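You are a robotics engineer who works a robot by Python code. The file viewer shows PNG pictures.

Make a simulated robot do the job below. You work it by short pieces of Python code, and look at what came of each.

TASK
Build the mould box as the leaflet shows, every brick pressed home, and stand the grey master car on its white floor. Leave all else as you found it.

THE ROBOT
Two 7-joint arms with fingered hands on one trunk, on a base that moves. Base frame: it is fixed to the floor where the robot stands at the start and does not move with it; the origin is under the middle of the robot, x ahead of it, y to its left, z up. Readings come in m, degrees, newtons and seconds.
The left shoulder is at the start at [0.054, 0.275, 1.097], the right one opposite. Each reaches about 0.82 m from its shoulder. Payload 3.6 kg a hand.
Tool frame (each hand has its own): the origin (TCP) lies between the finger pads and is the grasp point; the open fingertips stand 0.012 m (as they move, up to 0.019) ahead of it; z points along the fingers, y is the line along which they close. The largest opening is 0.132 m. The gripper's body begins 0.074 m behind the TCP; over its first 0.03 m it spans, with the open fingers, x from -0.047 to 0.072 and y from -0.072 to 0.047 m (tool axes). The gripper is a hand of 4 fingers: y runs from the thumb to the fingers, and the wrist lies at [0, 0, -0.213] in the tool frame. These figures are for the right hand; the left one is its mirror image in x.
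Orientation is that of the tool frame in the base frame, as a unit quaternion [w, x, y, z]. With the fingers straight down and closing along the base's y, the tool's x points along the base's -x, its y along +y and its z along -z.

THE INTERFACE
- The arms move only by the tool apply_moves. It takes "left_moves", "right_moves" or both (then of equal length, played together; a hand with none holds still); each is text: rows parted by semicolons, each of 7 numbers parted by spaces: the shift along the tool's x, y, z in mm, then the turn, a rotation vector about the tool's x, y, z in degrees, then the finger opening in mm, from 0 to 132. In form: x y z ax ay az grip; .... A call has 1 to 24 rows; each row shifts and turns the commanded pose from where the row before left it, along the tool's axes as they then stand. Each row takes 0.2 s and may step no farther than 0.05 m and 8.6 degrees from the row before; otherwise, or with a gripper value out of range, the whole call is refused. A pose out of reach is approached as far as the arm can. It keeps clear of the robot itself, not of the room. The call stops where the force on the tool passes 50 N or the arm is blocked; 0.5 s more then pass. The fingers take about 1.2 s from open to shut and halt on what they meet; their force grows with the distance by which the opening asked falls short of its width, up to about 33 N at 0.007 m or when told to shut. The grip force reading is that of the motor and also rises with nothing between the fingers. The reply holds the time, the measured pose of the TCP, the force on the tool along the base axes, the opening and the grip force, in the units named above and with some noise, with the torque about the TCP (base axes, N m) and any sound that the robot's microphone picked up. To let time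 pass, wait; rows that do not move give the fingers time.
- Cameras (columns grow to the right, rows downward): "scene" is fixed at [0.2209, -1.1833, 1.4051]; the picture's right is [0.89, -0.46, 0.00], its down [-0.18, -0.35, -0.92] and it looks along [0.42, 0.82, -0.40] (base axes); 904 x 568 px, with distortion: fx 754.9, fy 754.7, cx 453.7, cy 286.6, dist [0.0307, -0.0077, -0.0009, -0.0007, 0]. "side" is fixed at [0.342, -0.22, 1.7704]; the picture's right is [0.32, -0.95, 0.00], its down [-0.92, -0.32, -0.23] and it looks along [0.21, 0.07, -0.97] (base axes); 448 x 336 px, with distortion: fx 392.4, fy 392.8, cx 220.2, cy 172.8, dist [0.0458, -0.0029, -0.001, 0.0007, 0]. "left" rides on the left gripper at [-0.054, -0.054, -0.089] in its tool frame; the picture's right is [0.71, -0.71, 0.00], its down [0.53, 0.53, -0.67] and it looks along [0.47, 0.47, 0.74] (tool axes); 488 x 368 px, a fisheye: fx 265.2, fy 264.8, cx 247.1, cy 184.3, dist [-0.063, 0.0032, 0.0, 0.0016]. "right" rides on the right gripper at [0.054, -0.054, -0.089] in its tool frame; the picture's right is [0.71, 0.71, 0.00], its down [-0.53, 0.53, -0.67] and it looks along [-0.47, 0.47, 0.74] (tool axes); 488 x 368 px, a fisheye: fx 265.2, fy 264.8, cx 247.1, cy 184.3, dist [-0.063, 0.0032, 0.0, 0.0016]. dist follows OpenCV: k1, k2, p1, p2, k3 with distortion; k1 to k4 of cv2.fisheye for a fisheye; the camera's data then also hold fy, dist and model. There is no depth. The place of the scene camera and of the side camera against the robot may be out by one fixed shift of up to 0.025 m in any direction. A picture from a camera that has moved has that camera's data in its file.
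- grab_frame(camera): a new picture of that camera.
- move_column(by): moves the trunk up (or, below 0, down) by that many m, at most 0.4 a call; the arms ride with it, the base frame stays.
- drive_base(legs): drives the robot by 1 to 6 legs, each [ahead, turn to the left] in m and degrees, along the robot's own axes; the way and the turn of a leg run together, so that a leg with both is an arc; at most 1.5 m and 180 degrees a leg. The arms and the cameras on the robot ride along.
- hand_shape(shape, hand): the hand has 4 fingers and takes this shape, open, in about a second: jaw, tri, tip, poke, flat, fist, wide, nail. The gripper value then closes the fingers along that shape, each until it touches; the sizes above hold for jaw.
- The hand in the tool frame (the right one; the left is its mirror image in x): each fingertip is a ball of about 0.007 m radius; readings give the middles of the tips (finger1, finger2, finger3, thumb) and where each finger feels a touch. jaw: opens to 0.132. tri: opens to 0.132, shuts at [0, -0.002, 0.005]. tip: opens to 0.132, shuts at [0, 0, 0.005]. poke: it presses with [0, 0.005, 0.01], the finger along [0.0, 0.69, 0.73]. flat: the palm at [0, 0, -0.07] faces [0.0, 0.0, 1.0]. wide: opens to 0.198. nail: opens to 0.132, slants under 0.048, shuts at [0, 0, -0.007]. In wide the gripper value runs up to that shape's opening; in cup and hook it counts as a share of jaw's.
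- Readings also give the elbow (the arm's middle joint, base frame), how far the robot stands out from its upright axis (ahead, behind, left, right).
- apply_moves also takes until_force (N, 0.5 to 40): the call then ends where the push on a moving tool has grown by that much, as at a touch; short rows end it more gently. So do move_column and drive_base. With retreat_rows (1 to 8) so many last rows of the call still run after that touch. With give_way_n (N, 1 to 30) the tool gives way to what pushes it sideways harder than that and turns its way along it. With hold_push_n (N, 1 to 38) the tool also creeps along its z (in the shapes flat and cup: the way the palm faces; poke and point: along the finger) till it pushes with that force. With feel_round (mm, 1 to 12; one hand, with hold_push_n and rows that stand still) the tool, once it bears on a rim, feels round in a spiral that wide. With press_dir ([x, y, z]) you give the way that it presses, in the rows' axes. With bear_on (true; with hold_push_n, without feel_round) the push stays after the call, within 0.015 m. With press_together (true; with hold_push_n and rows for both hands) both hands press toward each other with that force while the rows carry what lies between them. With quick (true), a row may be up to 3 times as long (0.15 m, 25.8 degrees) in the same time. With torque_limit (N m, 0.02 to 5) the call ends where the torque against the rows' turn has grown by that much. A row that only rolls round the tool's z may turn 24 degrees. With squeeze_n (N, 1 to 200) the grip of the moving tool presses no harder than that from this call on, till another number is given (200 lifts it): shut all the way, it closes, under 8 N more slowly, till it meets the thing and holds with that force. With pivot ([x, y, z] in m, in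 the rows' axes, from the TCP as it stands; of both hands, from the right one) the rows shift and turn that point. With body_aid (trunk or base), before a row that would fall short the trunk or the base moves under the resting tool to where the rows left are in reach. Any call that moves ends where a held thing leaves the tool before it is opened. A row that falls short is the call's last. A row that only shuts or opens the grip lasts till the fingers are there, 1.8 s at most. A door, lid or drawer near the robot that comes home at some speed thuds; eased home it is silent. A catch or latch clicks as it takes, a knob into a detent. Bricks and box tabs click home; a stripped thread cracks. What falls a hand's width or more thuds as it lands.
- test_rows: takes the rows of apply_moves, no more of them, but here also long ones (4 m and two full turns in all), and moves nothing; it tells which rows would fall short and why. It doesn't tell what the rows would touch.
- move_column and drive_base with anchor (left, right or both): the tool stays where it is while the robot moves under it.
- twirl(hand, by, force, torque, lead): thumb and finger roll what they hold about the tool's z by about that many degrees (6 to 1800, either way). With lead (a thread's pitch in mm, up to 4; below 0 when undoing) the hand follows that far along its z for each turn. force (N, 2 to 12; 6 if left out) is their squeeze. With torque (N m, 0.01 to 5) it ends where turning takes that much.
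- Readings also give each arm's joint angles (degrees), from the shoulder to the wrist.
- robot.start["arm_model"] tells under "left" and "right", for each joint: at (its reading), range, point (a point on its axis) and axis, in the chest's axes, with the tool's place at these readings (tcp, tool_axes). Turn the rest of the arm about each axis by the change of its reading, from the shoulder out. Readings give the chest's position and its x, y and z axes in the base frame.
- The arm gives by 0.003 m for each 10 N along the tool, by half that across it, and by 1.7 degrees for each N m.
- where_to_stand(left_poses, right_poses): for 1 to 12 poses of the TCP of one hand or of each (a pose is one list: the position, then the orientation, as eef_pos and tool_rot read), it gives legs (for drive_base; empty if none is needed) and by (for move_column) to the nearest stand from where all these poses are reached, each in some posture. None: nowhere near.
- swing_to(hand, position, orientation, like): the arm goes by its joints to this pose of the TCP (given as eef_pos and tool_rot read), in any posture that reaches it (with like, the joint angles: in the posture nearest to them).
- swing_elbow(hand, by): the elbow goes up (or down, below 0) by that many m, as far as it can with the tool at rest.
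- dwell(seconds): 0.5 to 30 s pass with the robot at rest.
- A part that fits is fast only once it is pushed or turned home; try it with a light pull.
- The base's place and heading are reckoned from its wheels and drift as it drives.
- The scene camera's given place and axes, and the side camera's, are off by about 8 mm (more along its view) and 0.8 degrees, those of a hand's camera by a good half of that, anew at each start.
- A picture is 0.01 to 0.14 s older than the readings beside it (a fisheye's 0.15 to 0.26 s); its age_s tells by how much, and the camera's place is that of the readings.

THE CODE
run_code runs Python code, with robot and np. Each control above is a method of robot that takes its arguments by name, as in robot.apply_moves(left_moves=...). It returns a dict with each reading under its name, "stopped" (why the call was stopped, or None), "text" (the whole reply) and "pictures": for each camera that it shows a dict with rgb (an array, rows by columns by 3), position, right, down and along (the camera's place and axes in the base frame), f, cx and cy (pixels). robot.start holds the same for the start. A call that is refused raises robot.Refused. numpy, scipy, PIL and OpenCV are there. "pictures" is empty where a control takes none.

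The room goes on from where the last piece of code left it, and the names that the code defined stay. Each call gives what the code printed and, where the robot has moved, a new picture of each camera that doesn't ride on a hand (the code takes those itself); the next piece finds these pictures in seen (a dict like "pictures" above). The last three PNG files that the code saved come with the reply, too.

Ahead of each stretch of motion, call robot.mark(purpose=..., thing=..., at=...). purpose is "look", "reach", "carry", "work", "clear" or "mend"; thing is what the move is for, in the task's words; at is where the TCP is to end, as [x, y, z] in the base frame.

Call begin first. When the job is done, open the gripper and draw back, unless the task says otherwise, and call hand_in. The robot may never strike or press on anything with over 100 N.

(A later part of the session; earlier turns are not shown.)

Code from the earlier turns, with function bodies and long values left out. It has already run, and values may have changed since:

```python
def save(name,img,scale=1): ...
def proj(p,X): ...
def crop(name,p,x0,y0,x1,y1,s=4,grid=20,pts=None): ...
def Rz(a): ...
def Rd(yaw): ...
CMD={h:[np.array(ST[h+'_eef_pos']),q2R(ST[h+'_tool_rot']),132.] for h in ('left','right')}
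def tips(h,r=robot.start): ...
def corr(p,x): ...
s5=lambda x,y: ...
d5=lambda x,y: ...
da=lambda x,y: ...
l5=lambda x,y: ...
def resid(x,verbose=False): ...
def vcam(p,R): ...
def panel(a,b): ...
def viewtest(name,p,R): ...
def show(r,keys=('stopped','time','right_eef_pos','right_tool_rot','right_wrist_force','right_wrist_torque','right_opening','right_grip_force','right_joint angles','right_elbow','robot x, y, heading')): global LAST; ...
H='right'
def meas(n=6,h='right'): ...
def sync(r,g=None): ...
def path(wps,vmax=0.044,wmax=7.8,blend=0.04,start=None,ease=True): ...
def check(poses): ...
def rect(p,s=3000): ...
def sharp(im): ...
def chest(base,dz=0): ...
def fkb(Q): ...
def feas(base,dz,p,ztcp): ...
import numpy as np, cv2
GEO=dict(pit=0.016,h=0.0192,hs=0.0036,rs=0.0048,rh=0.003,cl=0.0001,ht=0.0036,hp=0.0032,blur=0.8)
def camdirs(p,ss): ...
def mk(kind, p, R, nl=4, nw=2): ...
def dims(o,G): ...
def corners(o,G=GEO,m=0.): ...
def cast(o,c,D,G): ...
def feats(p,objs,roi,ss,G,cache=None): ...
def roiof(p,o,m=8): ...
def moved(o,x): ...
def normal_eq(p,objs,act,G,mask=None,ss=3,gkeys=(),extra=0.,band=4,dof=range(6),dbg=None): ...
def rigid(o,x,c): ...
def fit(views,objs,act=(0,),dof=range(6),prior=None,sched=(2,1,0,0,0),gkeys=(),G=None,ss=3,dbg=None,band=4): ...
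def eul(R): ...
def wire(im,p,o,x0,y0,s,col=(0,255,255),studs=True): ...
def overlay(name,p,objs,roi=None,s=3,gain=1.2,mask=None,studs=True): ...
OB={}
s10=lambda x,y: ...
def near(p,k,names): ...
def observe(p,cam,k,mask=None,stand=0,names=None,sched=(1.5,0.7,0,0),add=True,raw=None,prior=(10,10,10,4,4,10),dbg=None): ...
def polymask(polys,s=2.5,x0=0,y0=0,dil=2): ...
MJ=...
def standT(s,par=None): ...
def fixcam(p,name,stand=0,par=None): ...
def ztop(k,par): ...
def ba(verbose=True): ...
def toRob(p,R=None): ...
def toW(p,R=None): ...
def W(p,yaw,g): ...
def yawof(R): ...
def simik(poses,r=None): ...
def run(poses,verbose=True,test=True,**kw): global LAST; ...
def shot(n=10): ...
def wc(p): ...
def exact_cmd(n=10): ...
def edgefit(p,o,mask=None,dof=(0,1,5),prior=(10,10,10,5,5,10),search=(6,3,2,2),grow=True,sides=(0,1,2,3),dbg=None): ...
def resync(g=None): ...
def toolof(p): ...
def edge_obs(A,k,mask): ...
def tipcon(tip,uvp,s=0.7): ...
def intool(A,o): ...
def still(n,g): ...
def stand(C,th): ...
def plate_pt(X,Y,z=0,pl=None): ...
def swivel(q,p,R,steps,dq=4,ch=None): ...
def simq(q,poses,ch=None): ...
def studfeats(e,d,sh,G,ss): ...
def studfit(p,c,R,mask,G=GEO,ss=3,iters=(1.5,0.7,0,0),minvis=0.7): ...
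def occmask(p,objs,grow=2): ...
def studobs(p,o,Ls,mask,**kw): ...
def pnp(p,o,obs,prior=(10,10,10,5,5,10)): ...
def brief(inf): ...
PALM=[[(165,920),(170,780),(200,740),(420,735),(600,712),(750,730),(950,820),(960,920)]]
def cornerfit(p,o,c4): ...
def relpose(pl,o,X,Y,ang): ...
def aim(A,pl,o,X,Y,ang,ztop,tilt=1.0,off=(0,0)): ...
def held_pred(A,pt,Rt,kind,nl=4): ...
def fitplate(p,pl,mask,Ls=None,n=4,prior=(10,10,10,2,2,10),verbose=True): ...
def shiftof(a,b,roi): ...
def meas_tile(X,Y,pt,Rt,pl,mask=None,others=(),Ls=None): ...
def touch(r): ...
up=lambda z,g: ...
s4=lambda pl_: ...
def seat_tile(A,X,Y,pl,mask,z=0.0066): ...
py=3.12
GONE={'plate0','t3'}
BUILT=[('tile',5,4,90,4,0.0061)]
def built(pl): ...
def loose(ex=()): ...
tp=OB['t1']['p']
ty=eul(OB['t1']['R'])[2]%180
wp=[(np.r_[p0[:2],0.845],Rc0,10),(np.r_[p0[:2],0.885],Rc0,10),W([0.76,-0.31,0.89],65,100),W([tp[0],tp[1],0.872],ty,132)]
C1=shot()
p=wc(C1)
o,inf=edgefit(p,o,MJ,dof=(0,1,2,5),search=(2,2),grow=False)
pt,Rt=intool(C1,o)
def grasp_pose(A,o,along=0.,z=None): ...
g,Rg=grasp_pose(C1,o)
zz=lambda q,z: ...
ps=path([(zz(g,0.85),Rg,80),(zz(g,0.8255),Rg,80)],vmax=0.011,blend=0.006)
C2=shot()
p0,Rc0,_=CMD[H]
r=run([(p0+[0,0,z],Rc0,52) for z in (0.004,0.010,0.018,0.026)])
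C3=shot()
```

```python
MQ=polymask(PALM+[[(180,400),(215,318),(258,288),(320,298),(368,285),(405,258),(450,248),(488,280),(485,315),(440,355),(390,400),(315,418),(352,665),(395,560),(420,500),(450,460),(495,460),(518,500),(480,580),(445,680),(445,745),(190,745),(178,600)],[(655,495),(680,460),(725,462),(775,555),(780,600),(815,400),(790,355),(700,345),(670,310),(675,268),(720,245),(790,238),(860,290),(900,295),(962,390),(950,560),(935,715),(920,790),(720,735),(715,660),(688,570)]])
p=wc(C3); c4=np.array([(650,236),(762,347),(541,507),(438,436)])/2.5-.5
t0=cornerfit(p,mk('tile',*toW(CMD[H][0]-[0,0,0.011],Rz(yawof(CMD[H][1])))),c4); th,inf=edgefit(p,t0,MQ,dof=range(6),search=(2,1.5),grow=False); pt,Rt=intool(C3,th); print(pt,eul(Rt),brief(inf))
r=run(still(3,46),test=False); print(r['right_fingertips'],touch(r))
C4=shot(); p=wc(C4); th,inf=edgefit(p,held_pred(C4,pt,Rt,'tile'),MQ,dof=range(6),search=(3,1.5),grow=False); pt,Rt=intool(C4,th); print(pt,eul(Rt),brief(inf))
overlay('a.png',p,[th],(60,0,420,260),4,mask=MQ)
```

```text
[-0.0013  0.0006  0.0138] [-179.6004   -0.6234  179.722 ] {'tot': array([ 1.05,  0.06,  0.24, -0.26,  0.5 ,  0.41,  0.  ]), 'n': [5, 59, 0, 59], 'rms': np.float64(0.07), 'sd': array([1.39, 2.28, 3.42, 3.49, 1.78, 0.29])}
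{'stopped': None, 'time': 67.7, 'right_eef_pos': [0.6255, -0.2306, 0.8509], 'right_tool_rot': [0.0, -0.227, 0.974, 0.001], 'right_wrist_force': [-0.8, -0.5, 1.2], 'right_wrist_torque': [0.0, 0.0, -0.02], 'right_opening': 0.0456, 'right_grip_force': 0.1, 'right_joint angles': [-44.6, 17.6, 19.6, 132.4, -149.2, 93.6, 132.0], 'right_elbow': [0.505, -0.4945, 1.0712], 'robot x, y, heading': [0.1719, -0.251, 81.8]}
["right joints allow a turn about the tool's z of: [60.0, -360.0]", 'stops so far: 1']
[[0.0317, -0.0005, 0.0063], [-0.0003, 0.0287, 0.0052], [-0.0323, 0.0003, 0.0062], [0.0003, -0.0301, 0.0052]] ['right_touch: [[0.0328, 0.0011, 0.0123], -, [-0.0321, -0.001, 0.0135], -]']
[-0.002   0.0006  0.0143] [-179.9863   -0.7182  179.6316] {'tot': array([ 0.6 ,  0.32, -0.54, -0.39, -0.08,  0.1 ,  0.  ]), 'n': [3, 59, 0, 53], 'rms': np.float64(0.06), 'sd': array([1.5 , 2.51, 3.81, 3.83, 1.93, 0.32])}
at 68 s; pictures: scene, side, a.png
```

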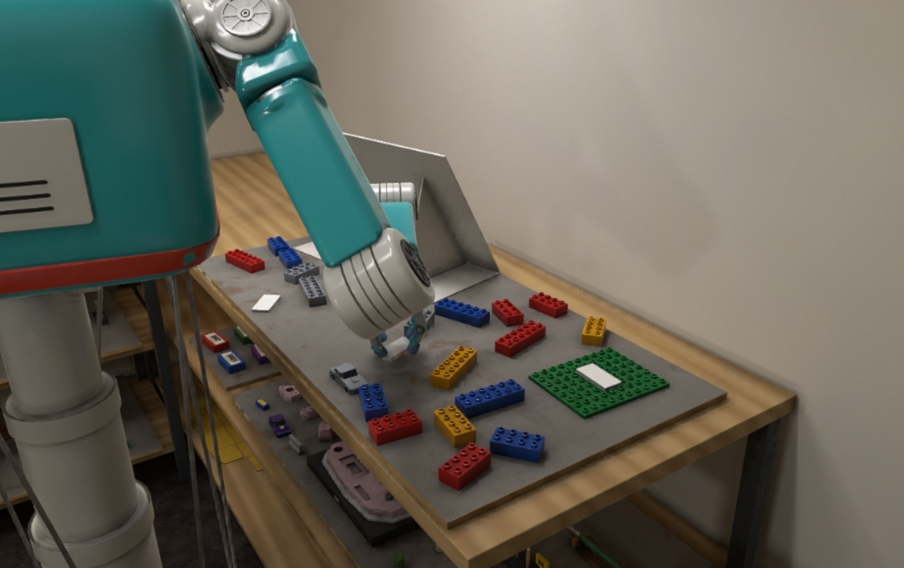

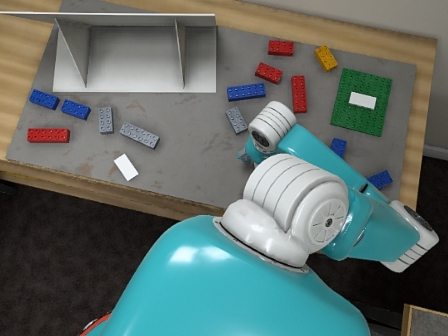

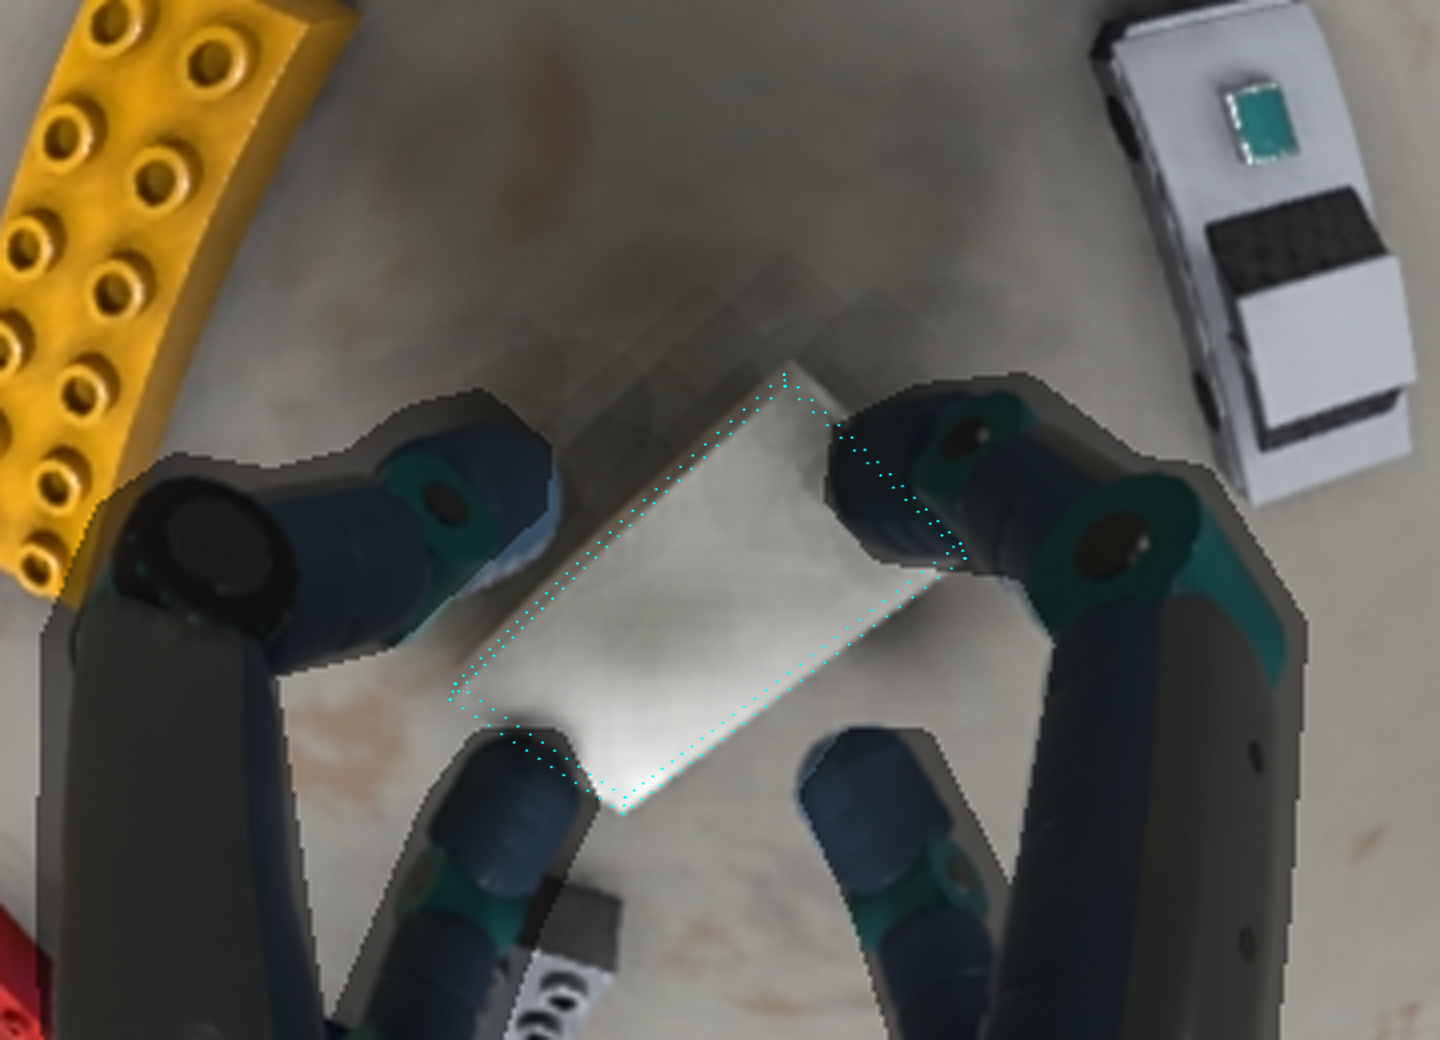

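```python
pt=np.array([0,0.0,0.013]); p0,Rc0,_=CMD[H]; t_=plate_pt(7,4,0.0155+0.013)
wp=[(p0+[0.02,-0.015,0.028],Rc0,46),W([0.80,-0.36,0.88],py+75,46),W(t_+[0,0,0.02],py+90,46),W(t_,py+90,46)]
ps=path(wp,vmax=0.034,wmax=6.5,blend=0.03); print([(np.round(p_,3),round(g_)) for p_,R,g_ in ps])
r=run(ps+[ps[-1]]*2); print(r['right_fingertips'],touch(r))
MQ=polymask(PALM+[[(180,400),(215,318),(258,288),(320,298),(368,285),(405,258),(460,252),(503,295),(500,335),(450,375),(390,405),(315,418),(352,665),(395,560),(420,500),(450,460),(495,460),(518,500),(480,580),(445,680),(445,745),(190,745),(178,600)],[(645,490),(672,452),(720,455),(775,555),(780,600),(805,410),(780,360),(700,345),(670,310),(675,268),(720,245),(790,238),(860,290),(900,295),(962,390),(950,560),(935,715),(920,790),(720,735),(712,660),(683,570)]],dil=1)
def meas_tile(X,Y,pt,Rt,pl,mask):
    A=shot(); p=wc(A)
    th,inf=edgefit(p,held_pred(A,pt,Rt,'tile'),mask,dof=range(6),search=(5,3,1.5,1.5),grow=False); pt,Rt=intool(A,th); print(brief(inf),pt)
    pl,inf=fitplate(p,pl,mask|occmask(p,[th]+built(pl),3)); ppl,Rpl=intool(A,pl)
    print('rel',relpose(pl,th,X,Y,90),'tcp',Rpl.inv().apply(-ppl)*1e3)
    return A,th,pl,pt,Rt
C5,th,pl,pt,Rt=meas_tile(7,4,pt,Rt,OB['plate'],MQ)
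overlay('a.png',wc(C5),[th,pl]+built(pl),(60,0,420,260),4,mask=MQ)
```

```text
[(array([ 0.631, -0.234,  0.858]), 46), (array([ 0.646, -0.245,  0.873]), 46), (array([ 0.666, -0.258,  0.879]), 46), (array([ 0.686, -0.272,  0.879]), 46), (array([ 0.705, -0.285,  0.879]), 46), (array([ 0.725, -0.298,  0.879]), 46), (array([ 0.745, -0.311,  0.88 ]), 46), (array([ 0.764, -0.324,  0.88 ]), 46), (array([ 0.785, -0.337,  0.88 ]), 46), (array([ 0.805, -0.351,  0.879]), 46), (array([ 0.828, -0.369,  0.877]), 46), (array([ 0.854, -0.391,  0.872]), 46), (array([ 0.879, -0.411,  0.867]), 46), (array([ 0.892, -0.422,  0.853]), 46), (array([ 0.894, -0.423,  0.845]), 46)]
{'stopped': None, 'time': 71.3, 'right_eef_pos': [0.8929, -0.424, 0.8445], 'right_tool_rot': [0.0, 0.732, -0.682, 0.001], 'right_wrist_force': [1.3, -0.6, 0.5], 'right_wrist_torque': [-0.02, -0.01, 0.0], 'right_opening': 0.0461, 'right_grip_force': 0.0, 'right_joint angles': [-49.7, 46.2, 37.5, 71.2, -108.7, 69.2, 19.0], 'right_elbow': [0.6377, -0.5022, 1.1705], 'robot x, y, heading': [0.1719, -0.251, 81.8]}
["right joints allow a turn about the tool's z of: [180.0, -190.0]", 'stops so far: 1']
[[0.0317, -0.0005, 0.0063], [-0.0003, 0.0287, 0.0052], [-0.0323, 0.0003, 0.0062], [0.0003, -0.0301, 0.0052]] ['right_touch: [[0.0313, 0.0012, 0.0132], -, [-0.0313, -0.0021, 0.013], -]']
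{'tot': array([-0.24,  0.78, -0.67,  0.92, -0.35, -0.65,  0.  ]), 'n': [11, 16, 6, 61], 'rms': np.float64(0.07), 'sd': array([0.22, 0.23, 0.5 , 0.4 , 0.51, 0.17])} [-0.0008  0.0002  0.0137]
plate [ 0.8518 -0.4309  0.8153] [-0.2908 -0.2323  3.1034] {'tot': array([-0.02,  0.02,  0.02, -0.07, -0.  ,  0.  ]), 'n': 22, 'med': np.float64(0.14), 'sd': array([0.04, 0.04, 0.08, 0.07, 0.06, 0.02])}
rel (array([-0.8763,  0.4761, 13.4828]), array([ 0.3002, -0.3266, -0.1906])) tcp [31.3359 -0.3488 27.155 ]
at 71 s; pictures: scene, side, a.png
```

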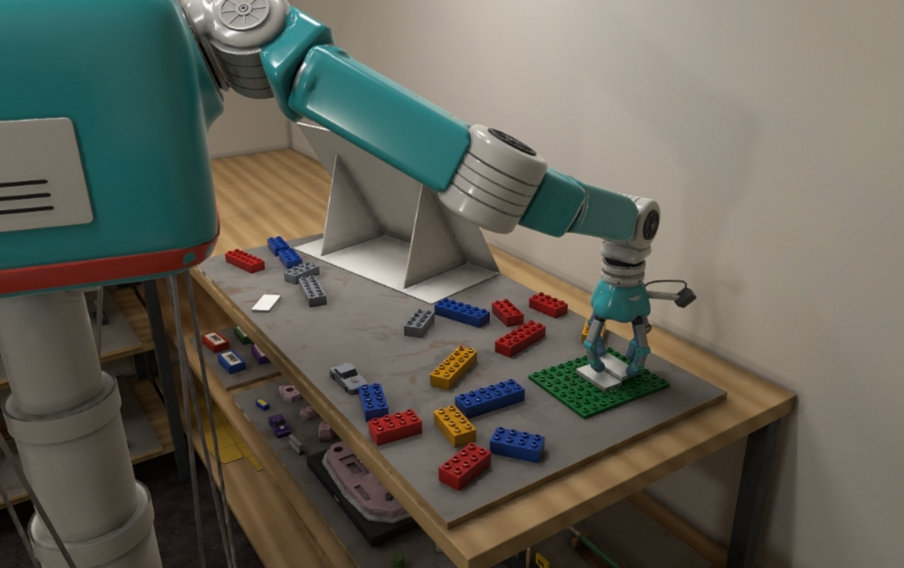

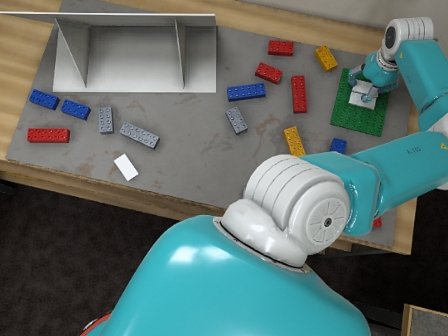

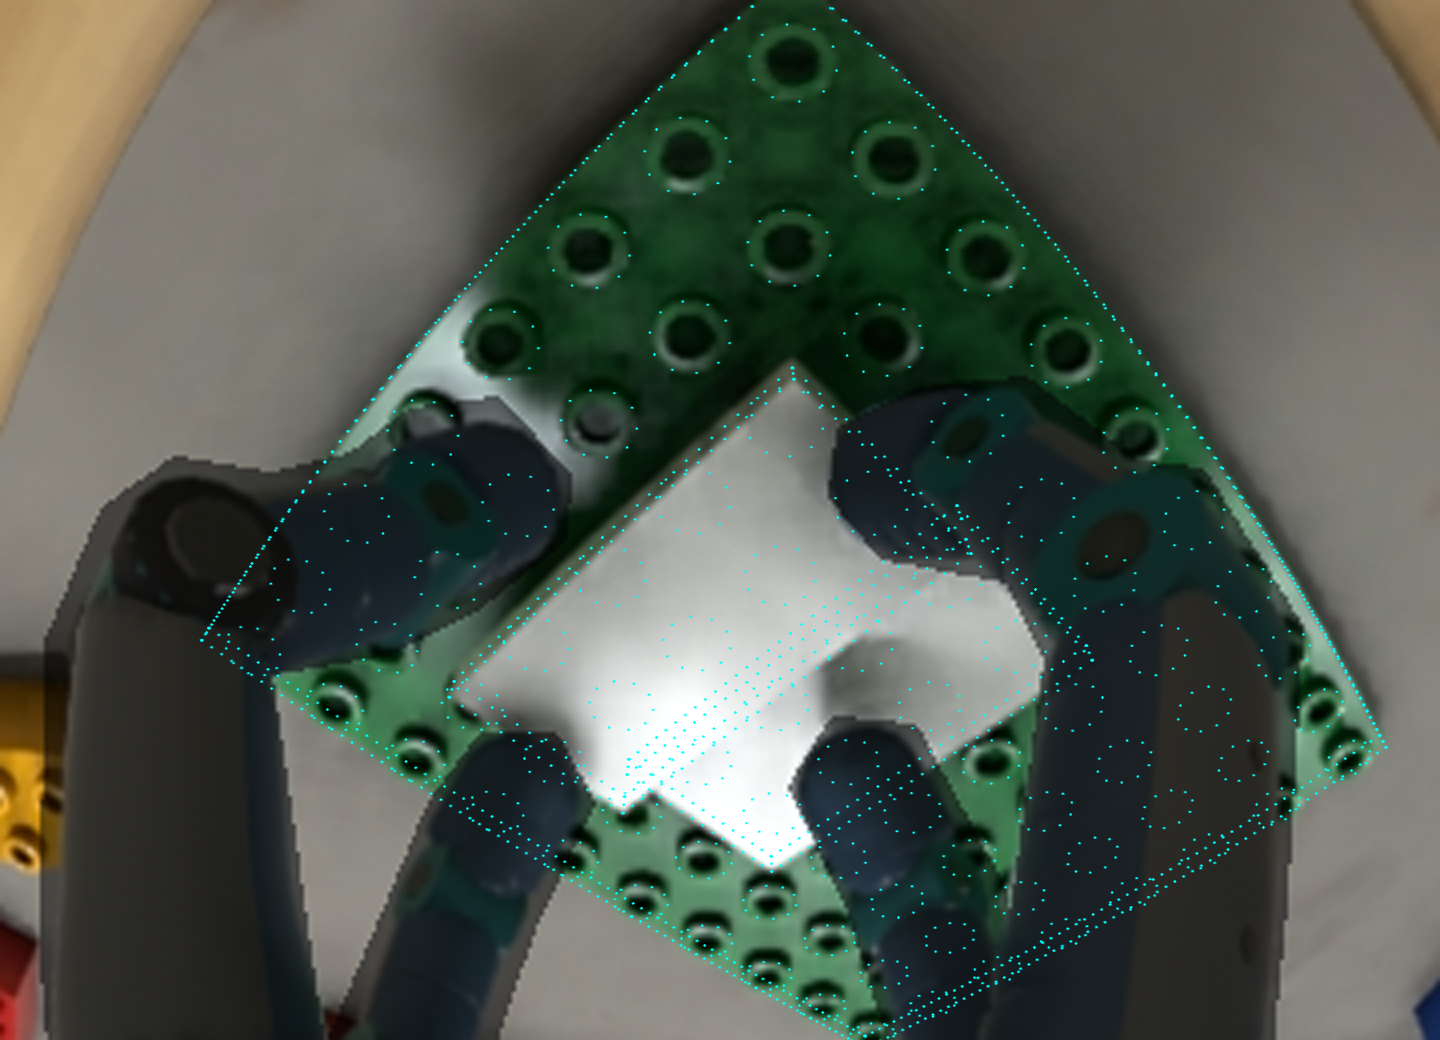

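```python
def edgefit2(p,o,imgs,prior=(10,10,10,3,3,10),search=(2,1.5,1.5),thr=14):
    o=dict(o); a,b,_=dims(o,GEO); tot=np.zeros(6); L=[];N=[];Sd=[]
    for s,(c0,c1,nn) in enumerate((((a,-b),(a,b),(1,0)),((a,b),(-a,b),(0,1)),((-a,b),(-a,-b),(-1,0)),((-a,-b),(a,-b),(0,-1)))):
        c0=np.array(c0);c1=np.array(c1); ln=np.linalg.norm(c1-c0)
        for t in np.arange(0.0015,ln-0.001,0.0007)/ln: L.append([*(c0+(c1-c0)*t),0]); N.append([*nn,0]); Sd.append(s)
    L=np.array(L);N=np.array(N,float); T_=np.cross(N,[0,0,1.]); pr=np.array(prior,float)**-2; Sd=np.array(Sd)
    for sr in search:
        X=o['R'].apply(L)+o['p']; q=proj(p,X); tq=proj(p,X+o['R'].apply(T_)*1e-4)-q; nq=np.c_[-tq[:,1],tq[:,0]]; nq/=np.linalg.norm(nq,axis=1,keepdims=True)
        nq*=np.sign(np.sum(nq*(proj(p,X+o['R'].apply(N)*1e-4)-q),1))[:,None]
        s=np.arange(-sr-.5,sr+.51,.1); Pp=(q[:,None]+nq[:,None]*s[None,:,None]).astype(np.float32); ds=[];oks=[]
        for rgb,mask in imgs:
            V=cv2.remap(rgb.mean(2).astype(np.float32),Pp[...,0],Pp[...,1],cv2.INTER_CUBIC); V=cv2.GaussianBlur(V,(0,0),sigmaX=3,sigmaY=1e-3); Gd=V[:,:-10]-V[:,10:]; sm=s[5:-5]
            j=Gd.argmax(1); gm=Gd.max(1); wgt=np.maximum(Gd-0.6*gm[:,None],0)*(np.abs(np.arange(len(sm))[None]-j[:,None])<12); ds.append((wgt*sm).sum(1)/np.maximum(wgt.sum(1),1e-6))
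            oks.append((gm>thr)&(j>0)&(j<len(sm)-1)&~mask[np.clip(np.round(q[:,1]).astype(int),0,367),np.clip(np.round(q[:,0]).astype(int),0,487)])
        J=np.array([np.sum((proj(p,(lambda o2:o2['R'].apply(L)+o2['p'])(moved(o,np.eye(6)[j]*.01)))-q)*nq,1)/.01 for j in range(6)]).T
        J=np.vstack([J]*len(imgs)); d=np.concatenate(ds); ok=np.concatenate(oks); w=ok*1.
        for it in range(6):
            Hs=J.T@(J*w[:,None])/.25+np.diag(pr); x=np.linalg.solve(Hs,J.T@(w*d)/.25-pr*tot); e=d-J@x; w=ok/(1+(e/max(.3,1.5*np.median(np.abs(e[ok]))))**2)
        o=moved(o,x); tot+=x
    return o,dict(tot=tot,n=[[int((k&(Sd==s)).sum()) for s in range(4)] for k in oks],rms=float(np.median(np.abs(e[ok]))),sd=np.sqrt(np.diag(np.linalg.inv(Hs))))
p=wc(C5); th2,inf=edgefit2(p,th,[(C5['rgb'],MQ),(C4['rgb'],MQ)]); print(brief(inf),intool(C5,th2)[0],relpose(pl,th2,7,4,90))
print(np.abs(C5['rgb']-C4['rgb']).mean())
a=np.clip(C4['rgb']*1.3,0,255); b=np.clip(C5['rgb']*1.2,0,255)
save('a.png',np.hstack([overlay(None,dict(p,rgb=C4['rgb']),[th2],(160,80,320,220),4),overlay(None,p,[th2],(160,80,320,220),4)]))
```

```text
{'tot': array([-0.08,  0.05, -0.09,  0.09,  0.12,  0.02]), 'n': [[16, 23, 7, 88], [8, 84, 0, 65]], 'rms': np.float64(0.09), 'sd': array([0.15, 0.16, 0.33, 0.22, 0.37, 0.11])} [-0.0009  0.0003  0.0138] (array([-0.9562,  0.5303, 13.3935]), array([ 0.4012, -0.2129, -0.1712]))
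28.553374836659536
at 71 s; pictures: a.png
```

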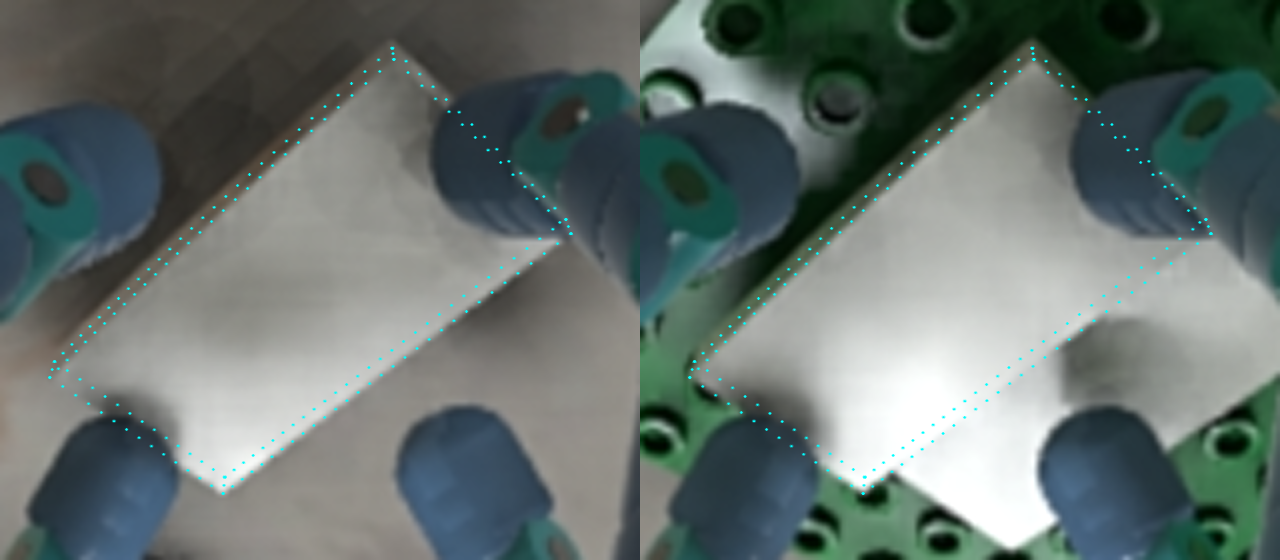

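```python
pt,Rt=intool(C5,th2); OFF=(0.00012,-0.00012)
p1,R1_=aim(C5,pl,th2,7,4,90,0.0112,tilt=0,off=OFF); print(p1-CMD[H][0])
robot.mark(purpose='work',thing='white floor tile',at=[float(v) for v in p1-[0,0,0.005]])
r=run([(p1,R1_,46)]*3,test=False)
C6=shot(); p=wc(C6); th3,inf=edgefit2(p,held_pred(C6,pt,Rt,'tile'),[(C6['rgb'],MQ),(C4['rgb'],MQ)]); print(brief(inf))
pl,inf=fitplate(p,pl,MQ|occmask(p,[th3]+built(pl),3)); print(relpose(pl,th3,7,4,90))
```

```text
[ 0.0011 -0.0006 -0.0022]
{'stopped': None, 'time': 72.4, 'right_eef_pos': [0.8952, -0.4241, 0.8429], 'right_tool_rot': [0.0, 0.731, -0.682, 0.002], 'right_wrist_force': [0.6, -0.2, 0.2], 'right_wrist_torque': [0.01, 0.0, 0.01], 'right_opening': 0.0461, 'right_grip_force': 0.1, 'right_joint angles': [-49.1, 46.3, 37.2, 70.2, -108.8, 68.9, 18.5], 'right_elbow': [0.638, -0.5011, 1.1689], 'robot x, y, heading': [0.1719, -0.251, 81.8]}
["right joints allow a turn about the tool's z of: [180.0, -190.0]", 'stops so far: 1']
{'tot': array([ 0.08, -0.08,  0.17, -0.02, -0.19,  0.03]), 'n': [[19, 16, 8, 84], [9, 84, 0, 65]], 'rms': np.float64(0.09), 'sd': array([0.15, 0.16, 0.33, 0.23, 0.37, 0.11])}
plate [ 0.8517 -0.433   0.8178] [-0.3199 -0.1509  3.1912] {'tot': array([-0.  ,  0.  ,  0.02, -0.02,  0.01, -0.  ]), 'n': 22, 'med': np.float64(0.17), 'sd': array([0.04, 0.04, 0.08, 0.06, 0.06, 0.02])}
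(array([ 1.0081, -0.2645, 10.9777]), array([ 0.4133, -0.4511, -0.2211]))
at 72 s; pictures: scene, side
```

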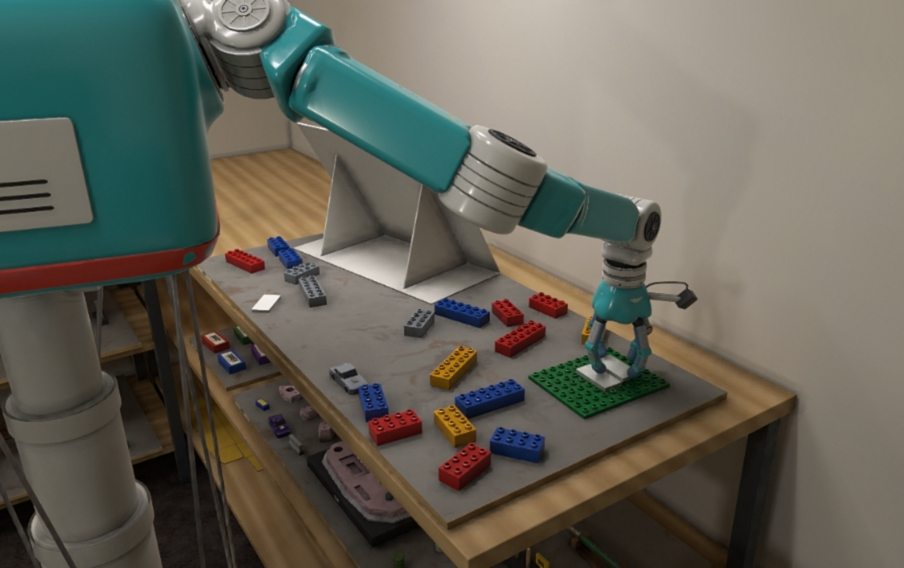

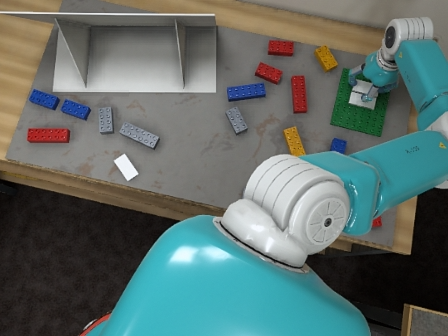

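```python
def again(pl,X=7,Y=4):
    A=shot(6); p=wc(A); th3,inf=edgefit2(p,held_pred(A,pt,Rt,'tile'),[(A['rgb'],MQ),(C4['rgb'],MQ)])
    pl,inf=fitplate(p,pl,MQ|occmask(p,[th3]+built(pl),3),verbose=False); print(relpose(pl,th3,X,Y,90),brief(inf)['med']); return A,pl,th3
r=robot.dwell(seconds=0.6); LAST=r; print(r['right_joint angles'],r['chest position'],r['chest axes'])
C7,pl,th3=again(pl)
```

```text
[-49.1, 46.3, 37.2, 70.2, -108.8, 68.9, 18.5] [0.1722, -0.2508, 1.291] [[0.1427, 0.9898, -0.0032], [-0.9898, 0.1427, 0.0001], [0.0005, 0.0031, 1.0]]
(array([ 0.9718, -0.243 , 11.0199]), array([ 0.4405, -0.3596, -0.2461])) 0.17
at 73 s; pictures: scene, side
```

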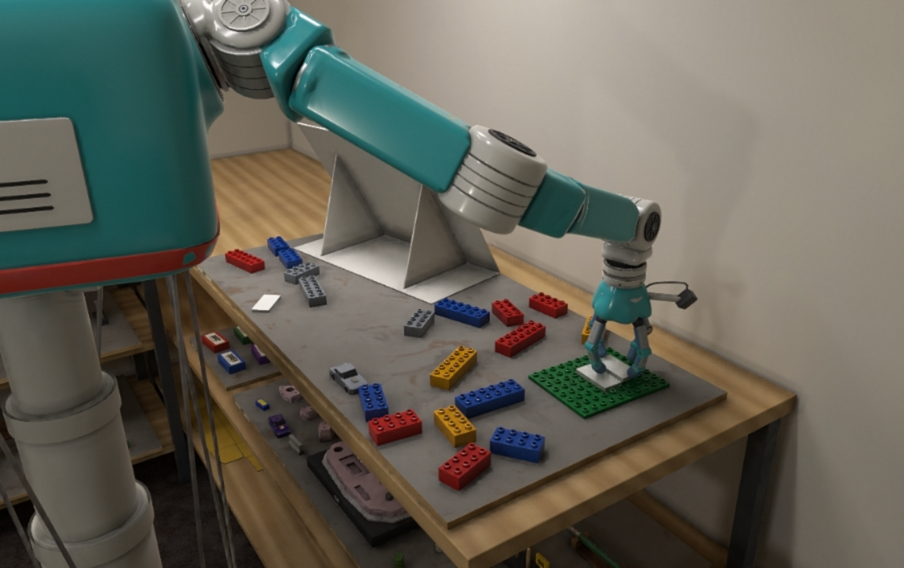

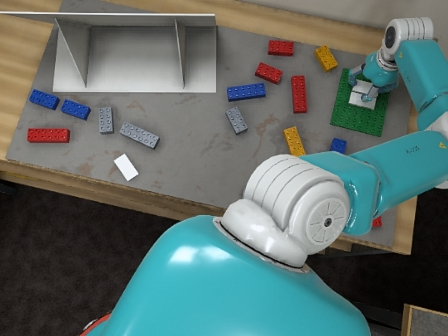

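```python
p0,Rc0,_=CMD[H]; p1=p0+[-0.0005,0.0001,-0.0008]
r=run([(p1,Rc0,46)]*5,hold_push_n=4,test=False); print(r.get('right_mean force'),touch(r)); resync(); print(CMD[H][0]-p0)
C8=shot(6); p=wc(C8); th4,inf=edgefit2(p,held_pred(C8,pt,Rt,'tile'),[(C8['rgb'],MQ)],prior=(1,1,1,1,1,1),search=(3,2,1.5)); print(brief(inf))
pl,inf=fitplate(p,pl,MQ|occmask(p,[th4]+built(pl),3)); print(relpose(pl,th4,7,4,90)); ppl,Rpl=intool(C8,pl); print(Rpl.inv().apply(-ppl)*1e3)
```

```text
{'stopped': None, 'time': 74.5, 'right_eef_pos': [0.8946, -0.4237, 0.8405], 'right_tool_rot': [0.0, 0.731, -0.682, 0.002], 'right_wrist_force': [-0.2, -0.8, 3.8], 'right_wrist_torque': [-0.02, 0.02, -0.04], 'right_opening': 0.0461, 'right_grip_force': 0.0, 'right_joint angles': [-48.9, 46.2, 37.0, 70.1, -108.9, 68.7, 18.5], 'right_elbow': [0.6387, -0.5004, 1.1643], 'robot x, y, heading': [0.1719, -0.251, 81.8]}
["right joints allow a turn about the tool's z of: [180.0, -190.0]", 'stops so far: 1']
[-0.17, -0.51, 3.04] ['right_touch: [[0.0326, -0.0004, 0.0136], -, [-0.0325, -0.0017, 0.0131], -]']
[-0.001  -0.0001 -0.0044]
{'tot': array([ 0.2 , -0.25,  0.27, -0.12,  0.64, -0.18]), 'n': [[20, 15, 10, 88]], 'rms': np.float64(0.07), 'sd': array([0.16, 0.17, 0.36, 0.32, 0.41, 0.13])}
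plate [ 0.8521 -0.4333  0.8176] [-0.2661 -0.1192  2.8358] {'tot': array([ 0.  , -0.02, -0.01,  0.03,  0.01,  0.03]), 'n': 22, 'med': np.float64(0.13), 'sd': array([0.04, 0.04, 0.07, 0.06, 0.05, 0.02])}
(array([-0.0288,  0.091 ,  9.0495]), array([ 0.2926,  0.3725, -0.0043]))
[32.0562 -0.5124 22.5503]
at 74 s; pictures: scene, side
```

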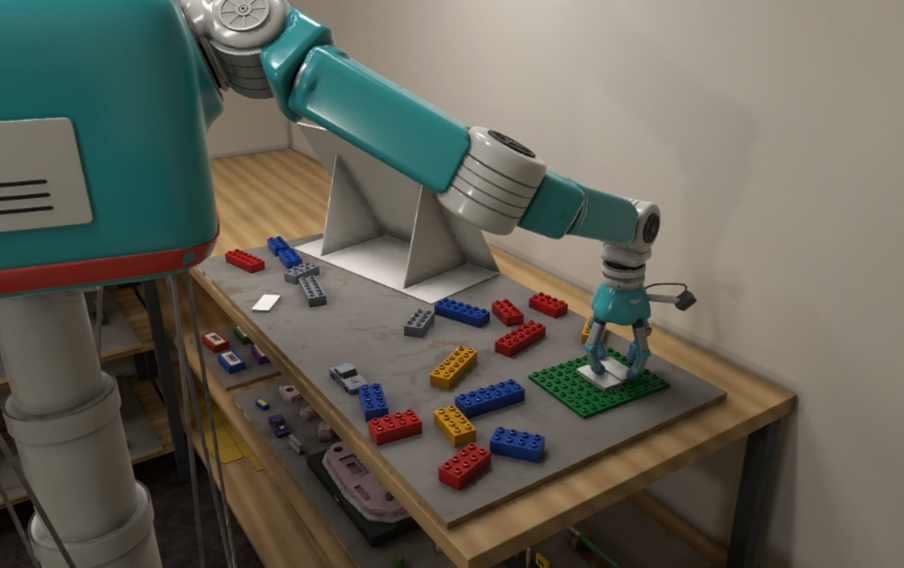

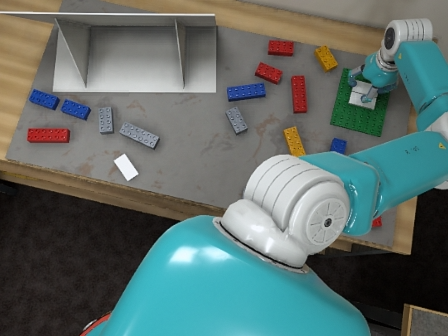

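```python
r=run(still(7,46),hold_push_n=26,test=False); print(r.get('right_mean force'),r['right_fingertips'],touch(r)); resync()
C9=shot(6); p=wc(C9); th5,inf=edgefit2(p,held_pred(C9,pt,Rt,'tile'),[(C9['rgb'],MQ)],prior=(2,2,2,1,1,1),search=(5,3,2,1.5)); print(brief(inf))
pl,inf=fitplate(p,pl,MQ|occmask(p,[th5]+built(pl),3)); print(relpose(pl,th5,7,4,90)); ppl,Rpl=intool(C9,pl); print(Rpl.inv().apply(-ppl)*1e3)
overlay('a.png',p,[th5],(60,0,420,260),4)
```

```text
{'stopped': None, 'time': 76.2, 'right_eef_pos': [0.8939, -0.4247, 0.8365], 'right_tool_rot': [0.001, 0.731, -0.682, 0.003], 'right_wrist_force': [-3.2, -1.1, 26.9], 'right_wrist_torque': [0.01, 0.25, -0.07], 'right_opening': 0.0468, 'right_grip_force': 0.1, 'right_joint angles': [-48.0, 46.4, 36.4, 68.5, -108.9, 68.4, 17.8], 'right_elbow': [0.6405, -0.4943, 1.1639], 'robot x, y, heading': [0.1719, -0.251, 81.8]}
["right joints allow a turn about the tool's z of: [180.0, -190.0]", 'stops so far: 1']
[-2.24, -1.29, 21.15] [[0.0317, -0.0005, 0.0063], [-0.0003, 0.0287, 0.0052], [-0.0323, 0.0005, 0.0048], [0.0003, -0.0301, 0.0052]] ['right_touch: [[0.0319, 0.0007, 0.0136], [-0.0012, 0.0289, 0.0118], [-0.0312, -0.0001, 0.012], -]']
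{'tot': array([ 0.19, -0.36,  0.41,  0.29,  1.41, -0.31]), 'n': [[18, 1, 10, 88]], 'rms': np.float64(0.07), 'sd': array([0.28, 0.33, 0.83, 0.78, 0.52, 0.26])}
plate [ 0.8518 -0.4332  0.8177] [-0.3092 -0.1281  2.8781] {'tot': array([ 0.01,  0.  ,  0.02,  0.03, -0.01,  0.01]), 'n': 23, 'med': np.float64(0.16), 'sd': array([0.04, 0.04, 0.07, 0.06, 0.05, 0.02])}
(array([0.0822, 0.1797, 6.3194]), array([ 0.6824,  1.0099, -0.0899]))
[32.1647 -0.2977 19.6725]
at 76 s; pictures: scene, side, a.png
```

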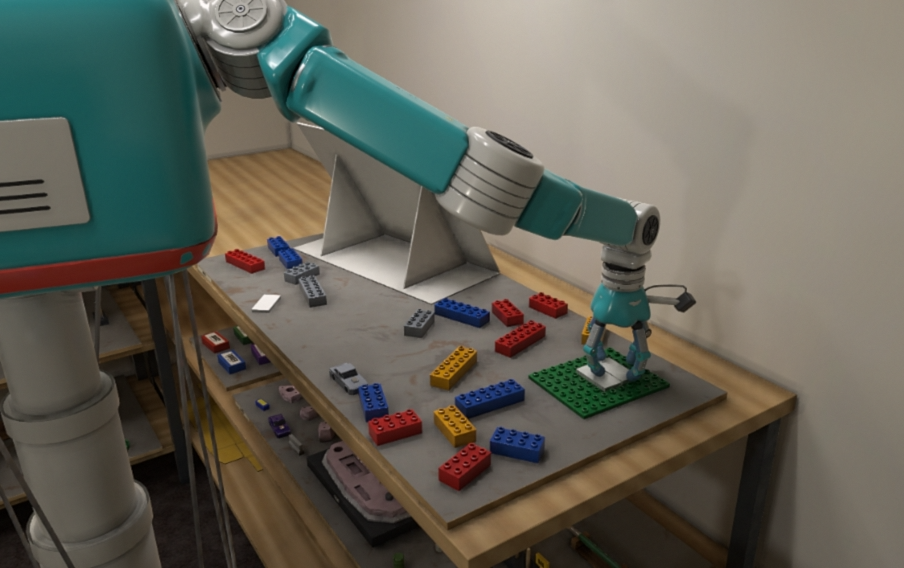

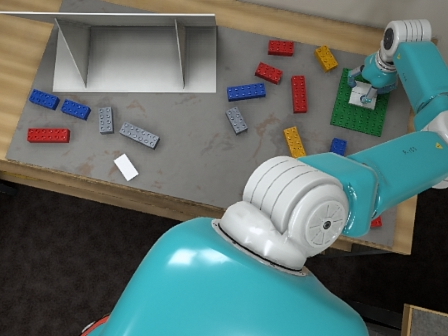

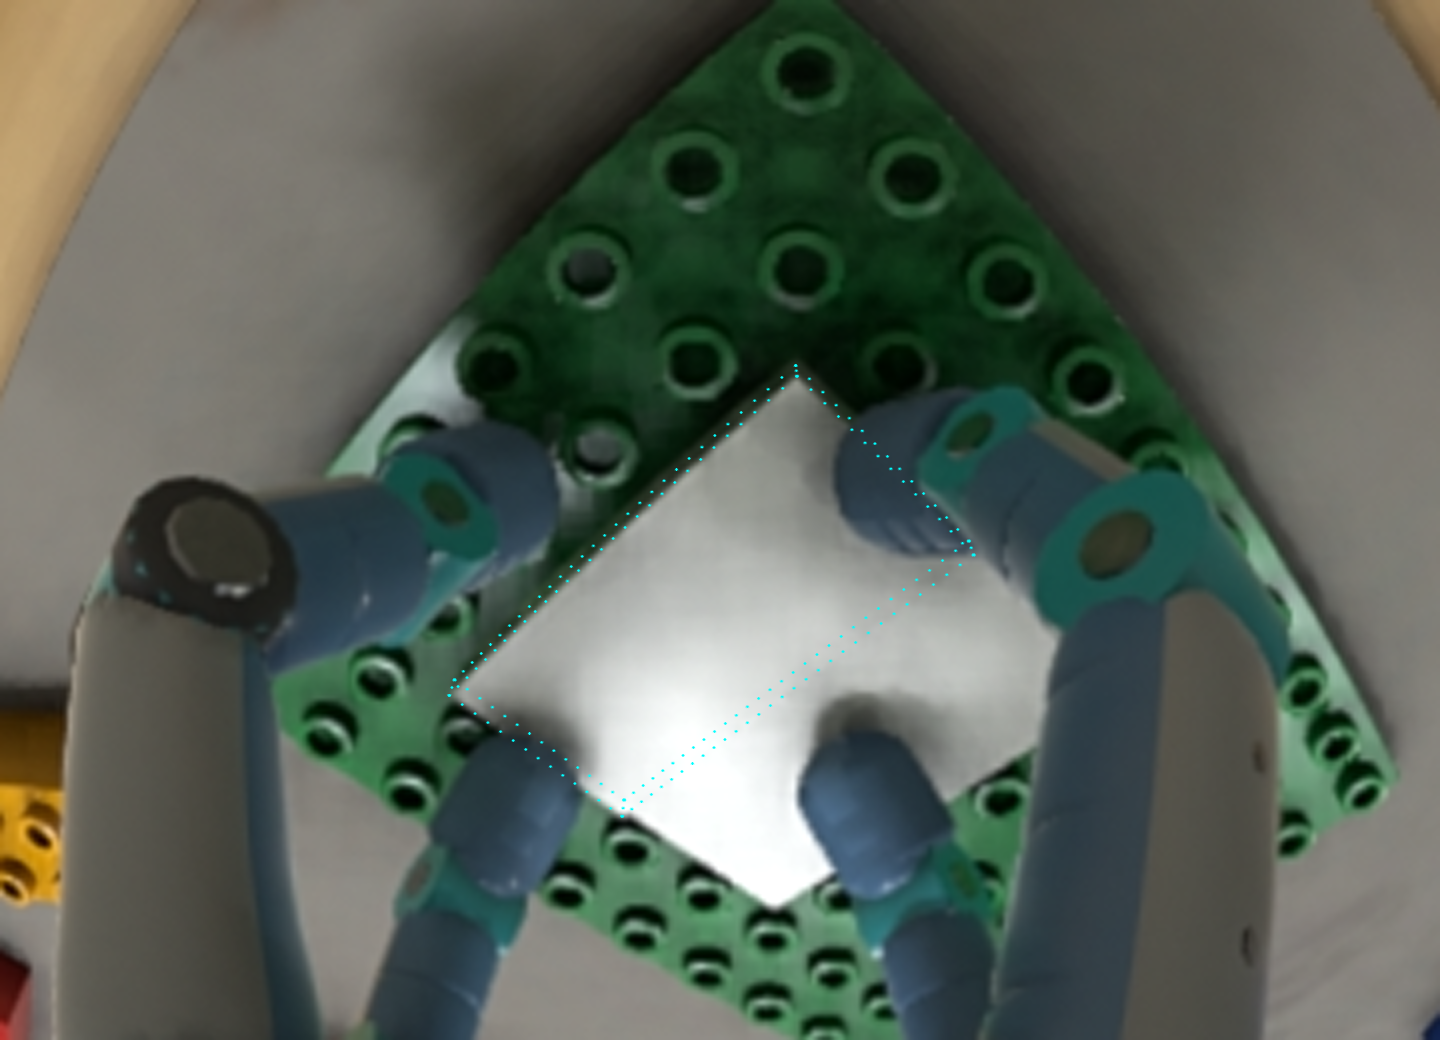

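```python
r=run(still(5,46),hold_push_n=38,test=False); print(r.get('right_mean force'),r['right_fingertips'],touch(r)); resync(); print(CMD[H][0])
```

```text
{'stopped': None, 'time': 77.5, 'right_eef_pos': [0.8932, -0.4237, 0.8362], 'right_tool_rot': [0.002, 0.732, -0.681, 0.001], 'right_wrist_force': [-3.8, -1.9, 38.4], 'right_wrist_torque': [0.02, 0.52, -0.03], 'right_opening': 0.0472, 'right_grip_force': 0.0, 'right_joint angles': [-47.4, 46.7, 36.1, 67.4, -108.7, 68.5, 17.1], 'right_elbow': [0.6412, -0.4915, 1.1615], 'robot x, y, heading': [0.1719, -0.251, 81.8]}
["right joints allow a turn about the tool's z of: [180.0, -190.0]", 'heard: click', 'stops so far: 1']
[-3.39, -1.41, 34.5] [[0.0321, 0.0001, 0.0051], [-0.0004, 0.0295, 0.0041], [-0.0323, 0.0005, 0.0048], [0.0003, -0.0301, 0.0052]] ['right_touch: [[0.0316, 0.0006, 0.0131], [-0.0006, 0.0289, 0.0125], [-0.0311, 0.0004, 0.0122], -]']
[ 0.894  -0.4239  0.8185]
at 78 s; pictures: scene, side
```

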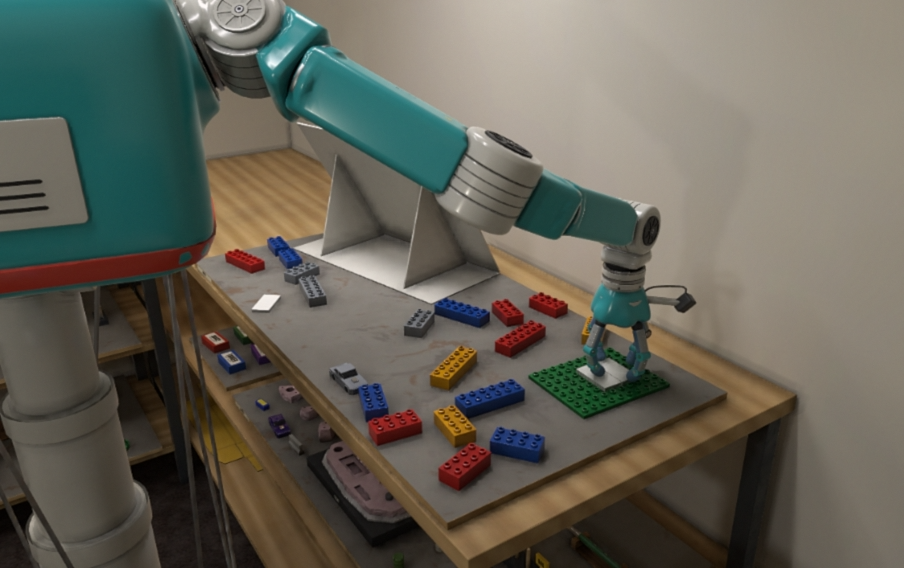

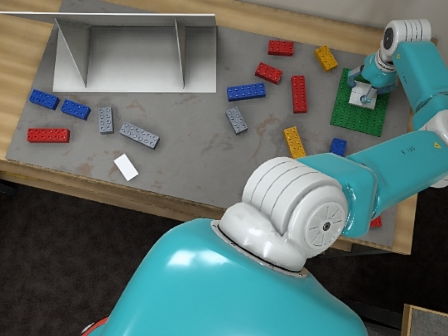

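```python
BUILT.append(('tile',7,4,90,4,0.0061)); GONE.add('t1'); OB['plate']['p']=np.array([0.8519,-0.4331,0.8170]); OB['plate']['R']=Rz(2.87); py=2.87
STP=np.array([panel(a,b) for a in np.linspace(0,1,30) for b in np.linspace(0,1,16)]+[np.array(f_)*(1-t)+np.array(t_)*t for f_,t_ in (([0.7363,0.0115,0.816],[0.7904,0.0318,1.017]),([0.6541,0.2521,0.811],[0.7087,0.2693,1.015])) for t in np.linspace(0,1,20)])
def segd(P_,a,b):
    d=b-a; t=np.clip((P_-a)@d/(d@d),0,1); return np.linalg.norm(P_-a-t[:,None]*d,axis=1).min()
def clear(poses,sim=None):
    sim=sim or simik(poses); S_=np.array([toRob(x) for x in STP]); best=(9,None)
    for i,((p,R,g),(q,e,pts)) in enumerate(zip(poses,sim)):
        ds={'upper':segd(S_,pts[1],pts[3])-.07,'fore':segd(S_,pts[3],pts[5])-.06,'hand':segd(S_,pts[5],p+R.apply([0,0,-.07]))-.052,'cam':segd(S_,p+R.apply([0,0,-.11]),p+R.apply([.065,-.065,-.1]))-.025}
        for nm,v in (('f1',[.096,0,-.01]),('f3',[-.096,0,-.01]),('f2',[0,g/2000+.007,.005]),('th',[0,-g/2000-.007,.005])): ds[nm]=segd(S_,p+R.apply(v),p+R.apply(np.array(v)*[.75,.75,0]+[0,0,-.035]))-.01
        k=min(ds,key=ds.get)
        if ds[k]<best[0]: best=(round(ds[k],3),k,i)
    return best
def plan(wp,**kw):
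    ps=path(wp,**kw); sim=simik(ps); Qs=np.array([s[0] for s in sim])
    print(len(ps),'rows;',check(ps),'; stand',clear(ps,sim),'; joints',np.round(Qs.min(0)),np.round(Qs.max(0)),'end',np.round(Qs[-1]),'err',round(max(s[1] for s in sim),4)); return ps
p0,Rc0,_=CMD[H]; tp=OB['t2']['p']; ty=eul(OB['t2']['R'])[2]%180; print(tp,ty)
rel=[(zz(p0,0.829),Rc0,46),(zz(p0,0.837),Rc0,46),(zz(p0,0.838),Rc0,76)]
wp=[(zz(p0,0.88),Rc0,84),W([0.64,-0.16,0.89],70,100),W([tp[0],tp[1],0.885],ty,100),W([tp[0],tp[1],0.865],ty,100)]
ps=plan(wp,start=rel[-1])
```

```text
[0.4925 0.0714 0.8162] 54.75320258327119
18 rows; every row is in reach ; stand (np.float64(0.105), 'f3', 10) ; joints [ -56.   22.  -16.   69. -155.   69.   18.] [  11.   47.   39.  130. -108.  112.  142.] end [  11.   22.  -16.  106. -155.  108.  142.] err 0.0001
at 78 s; pictures: scene, side
```

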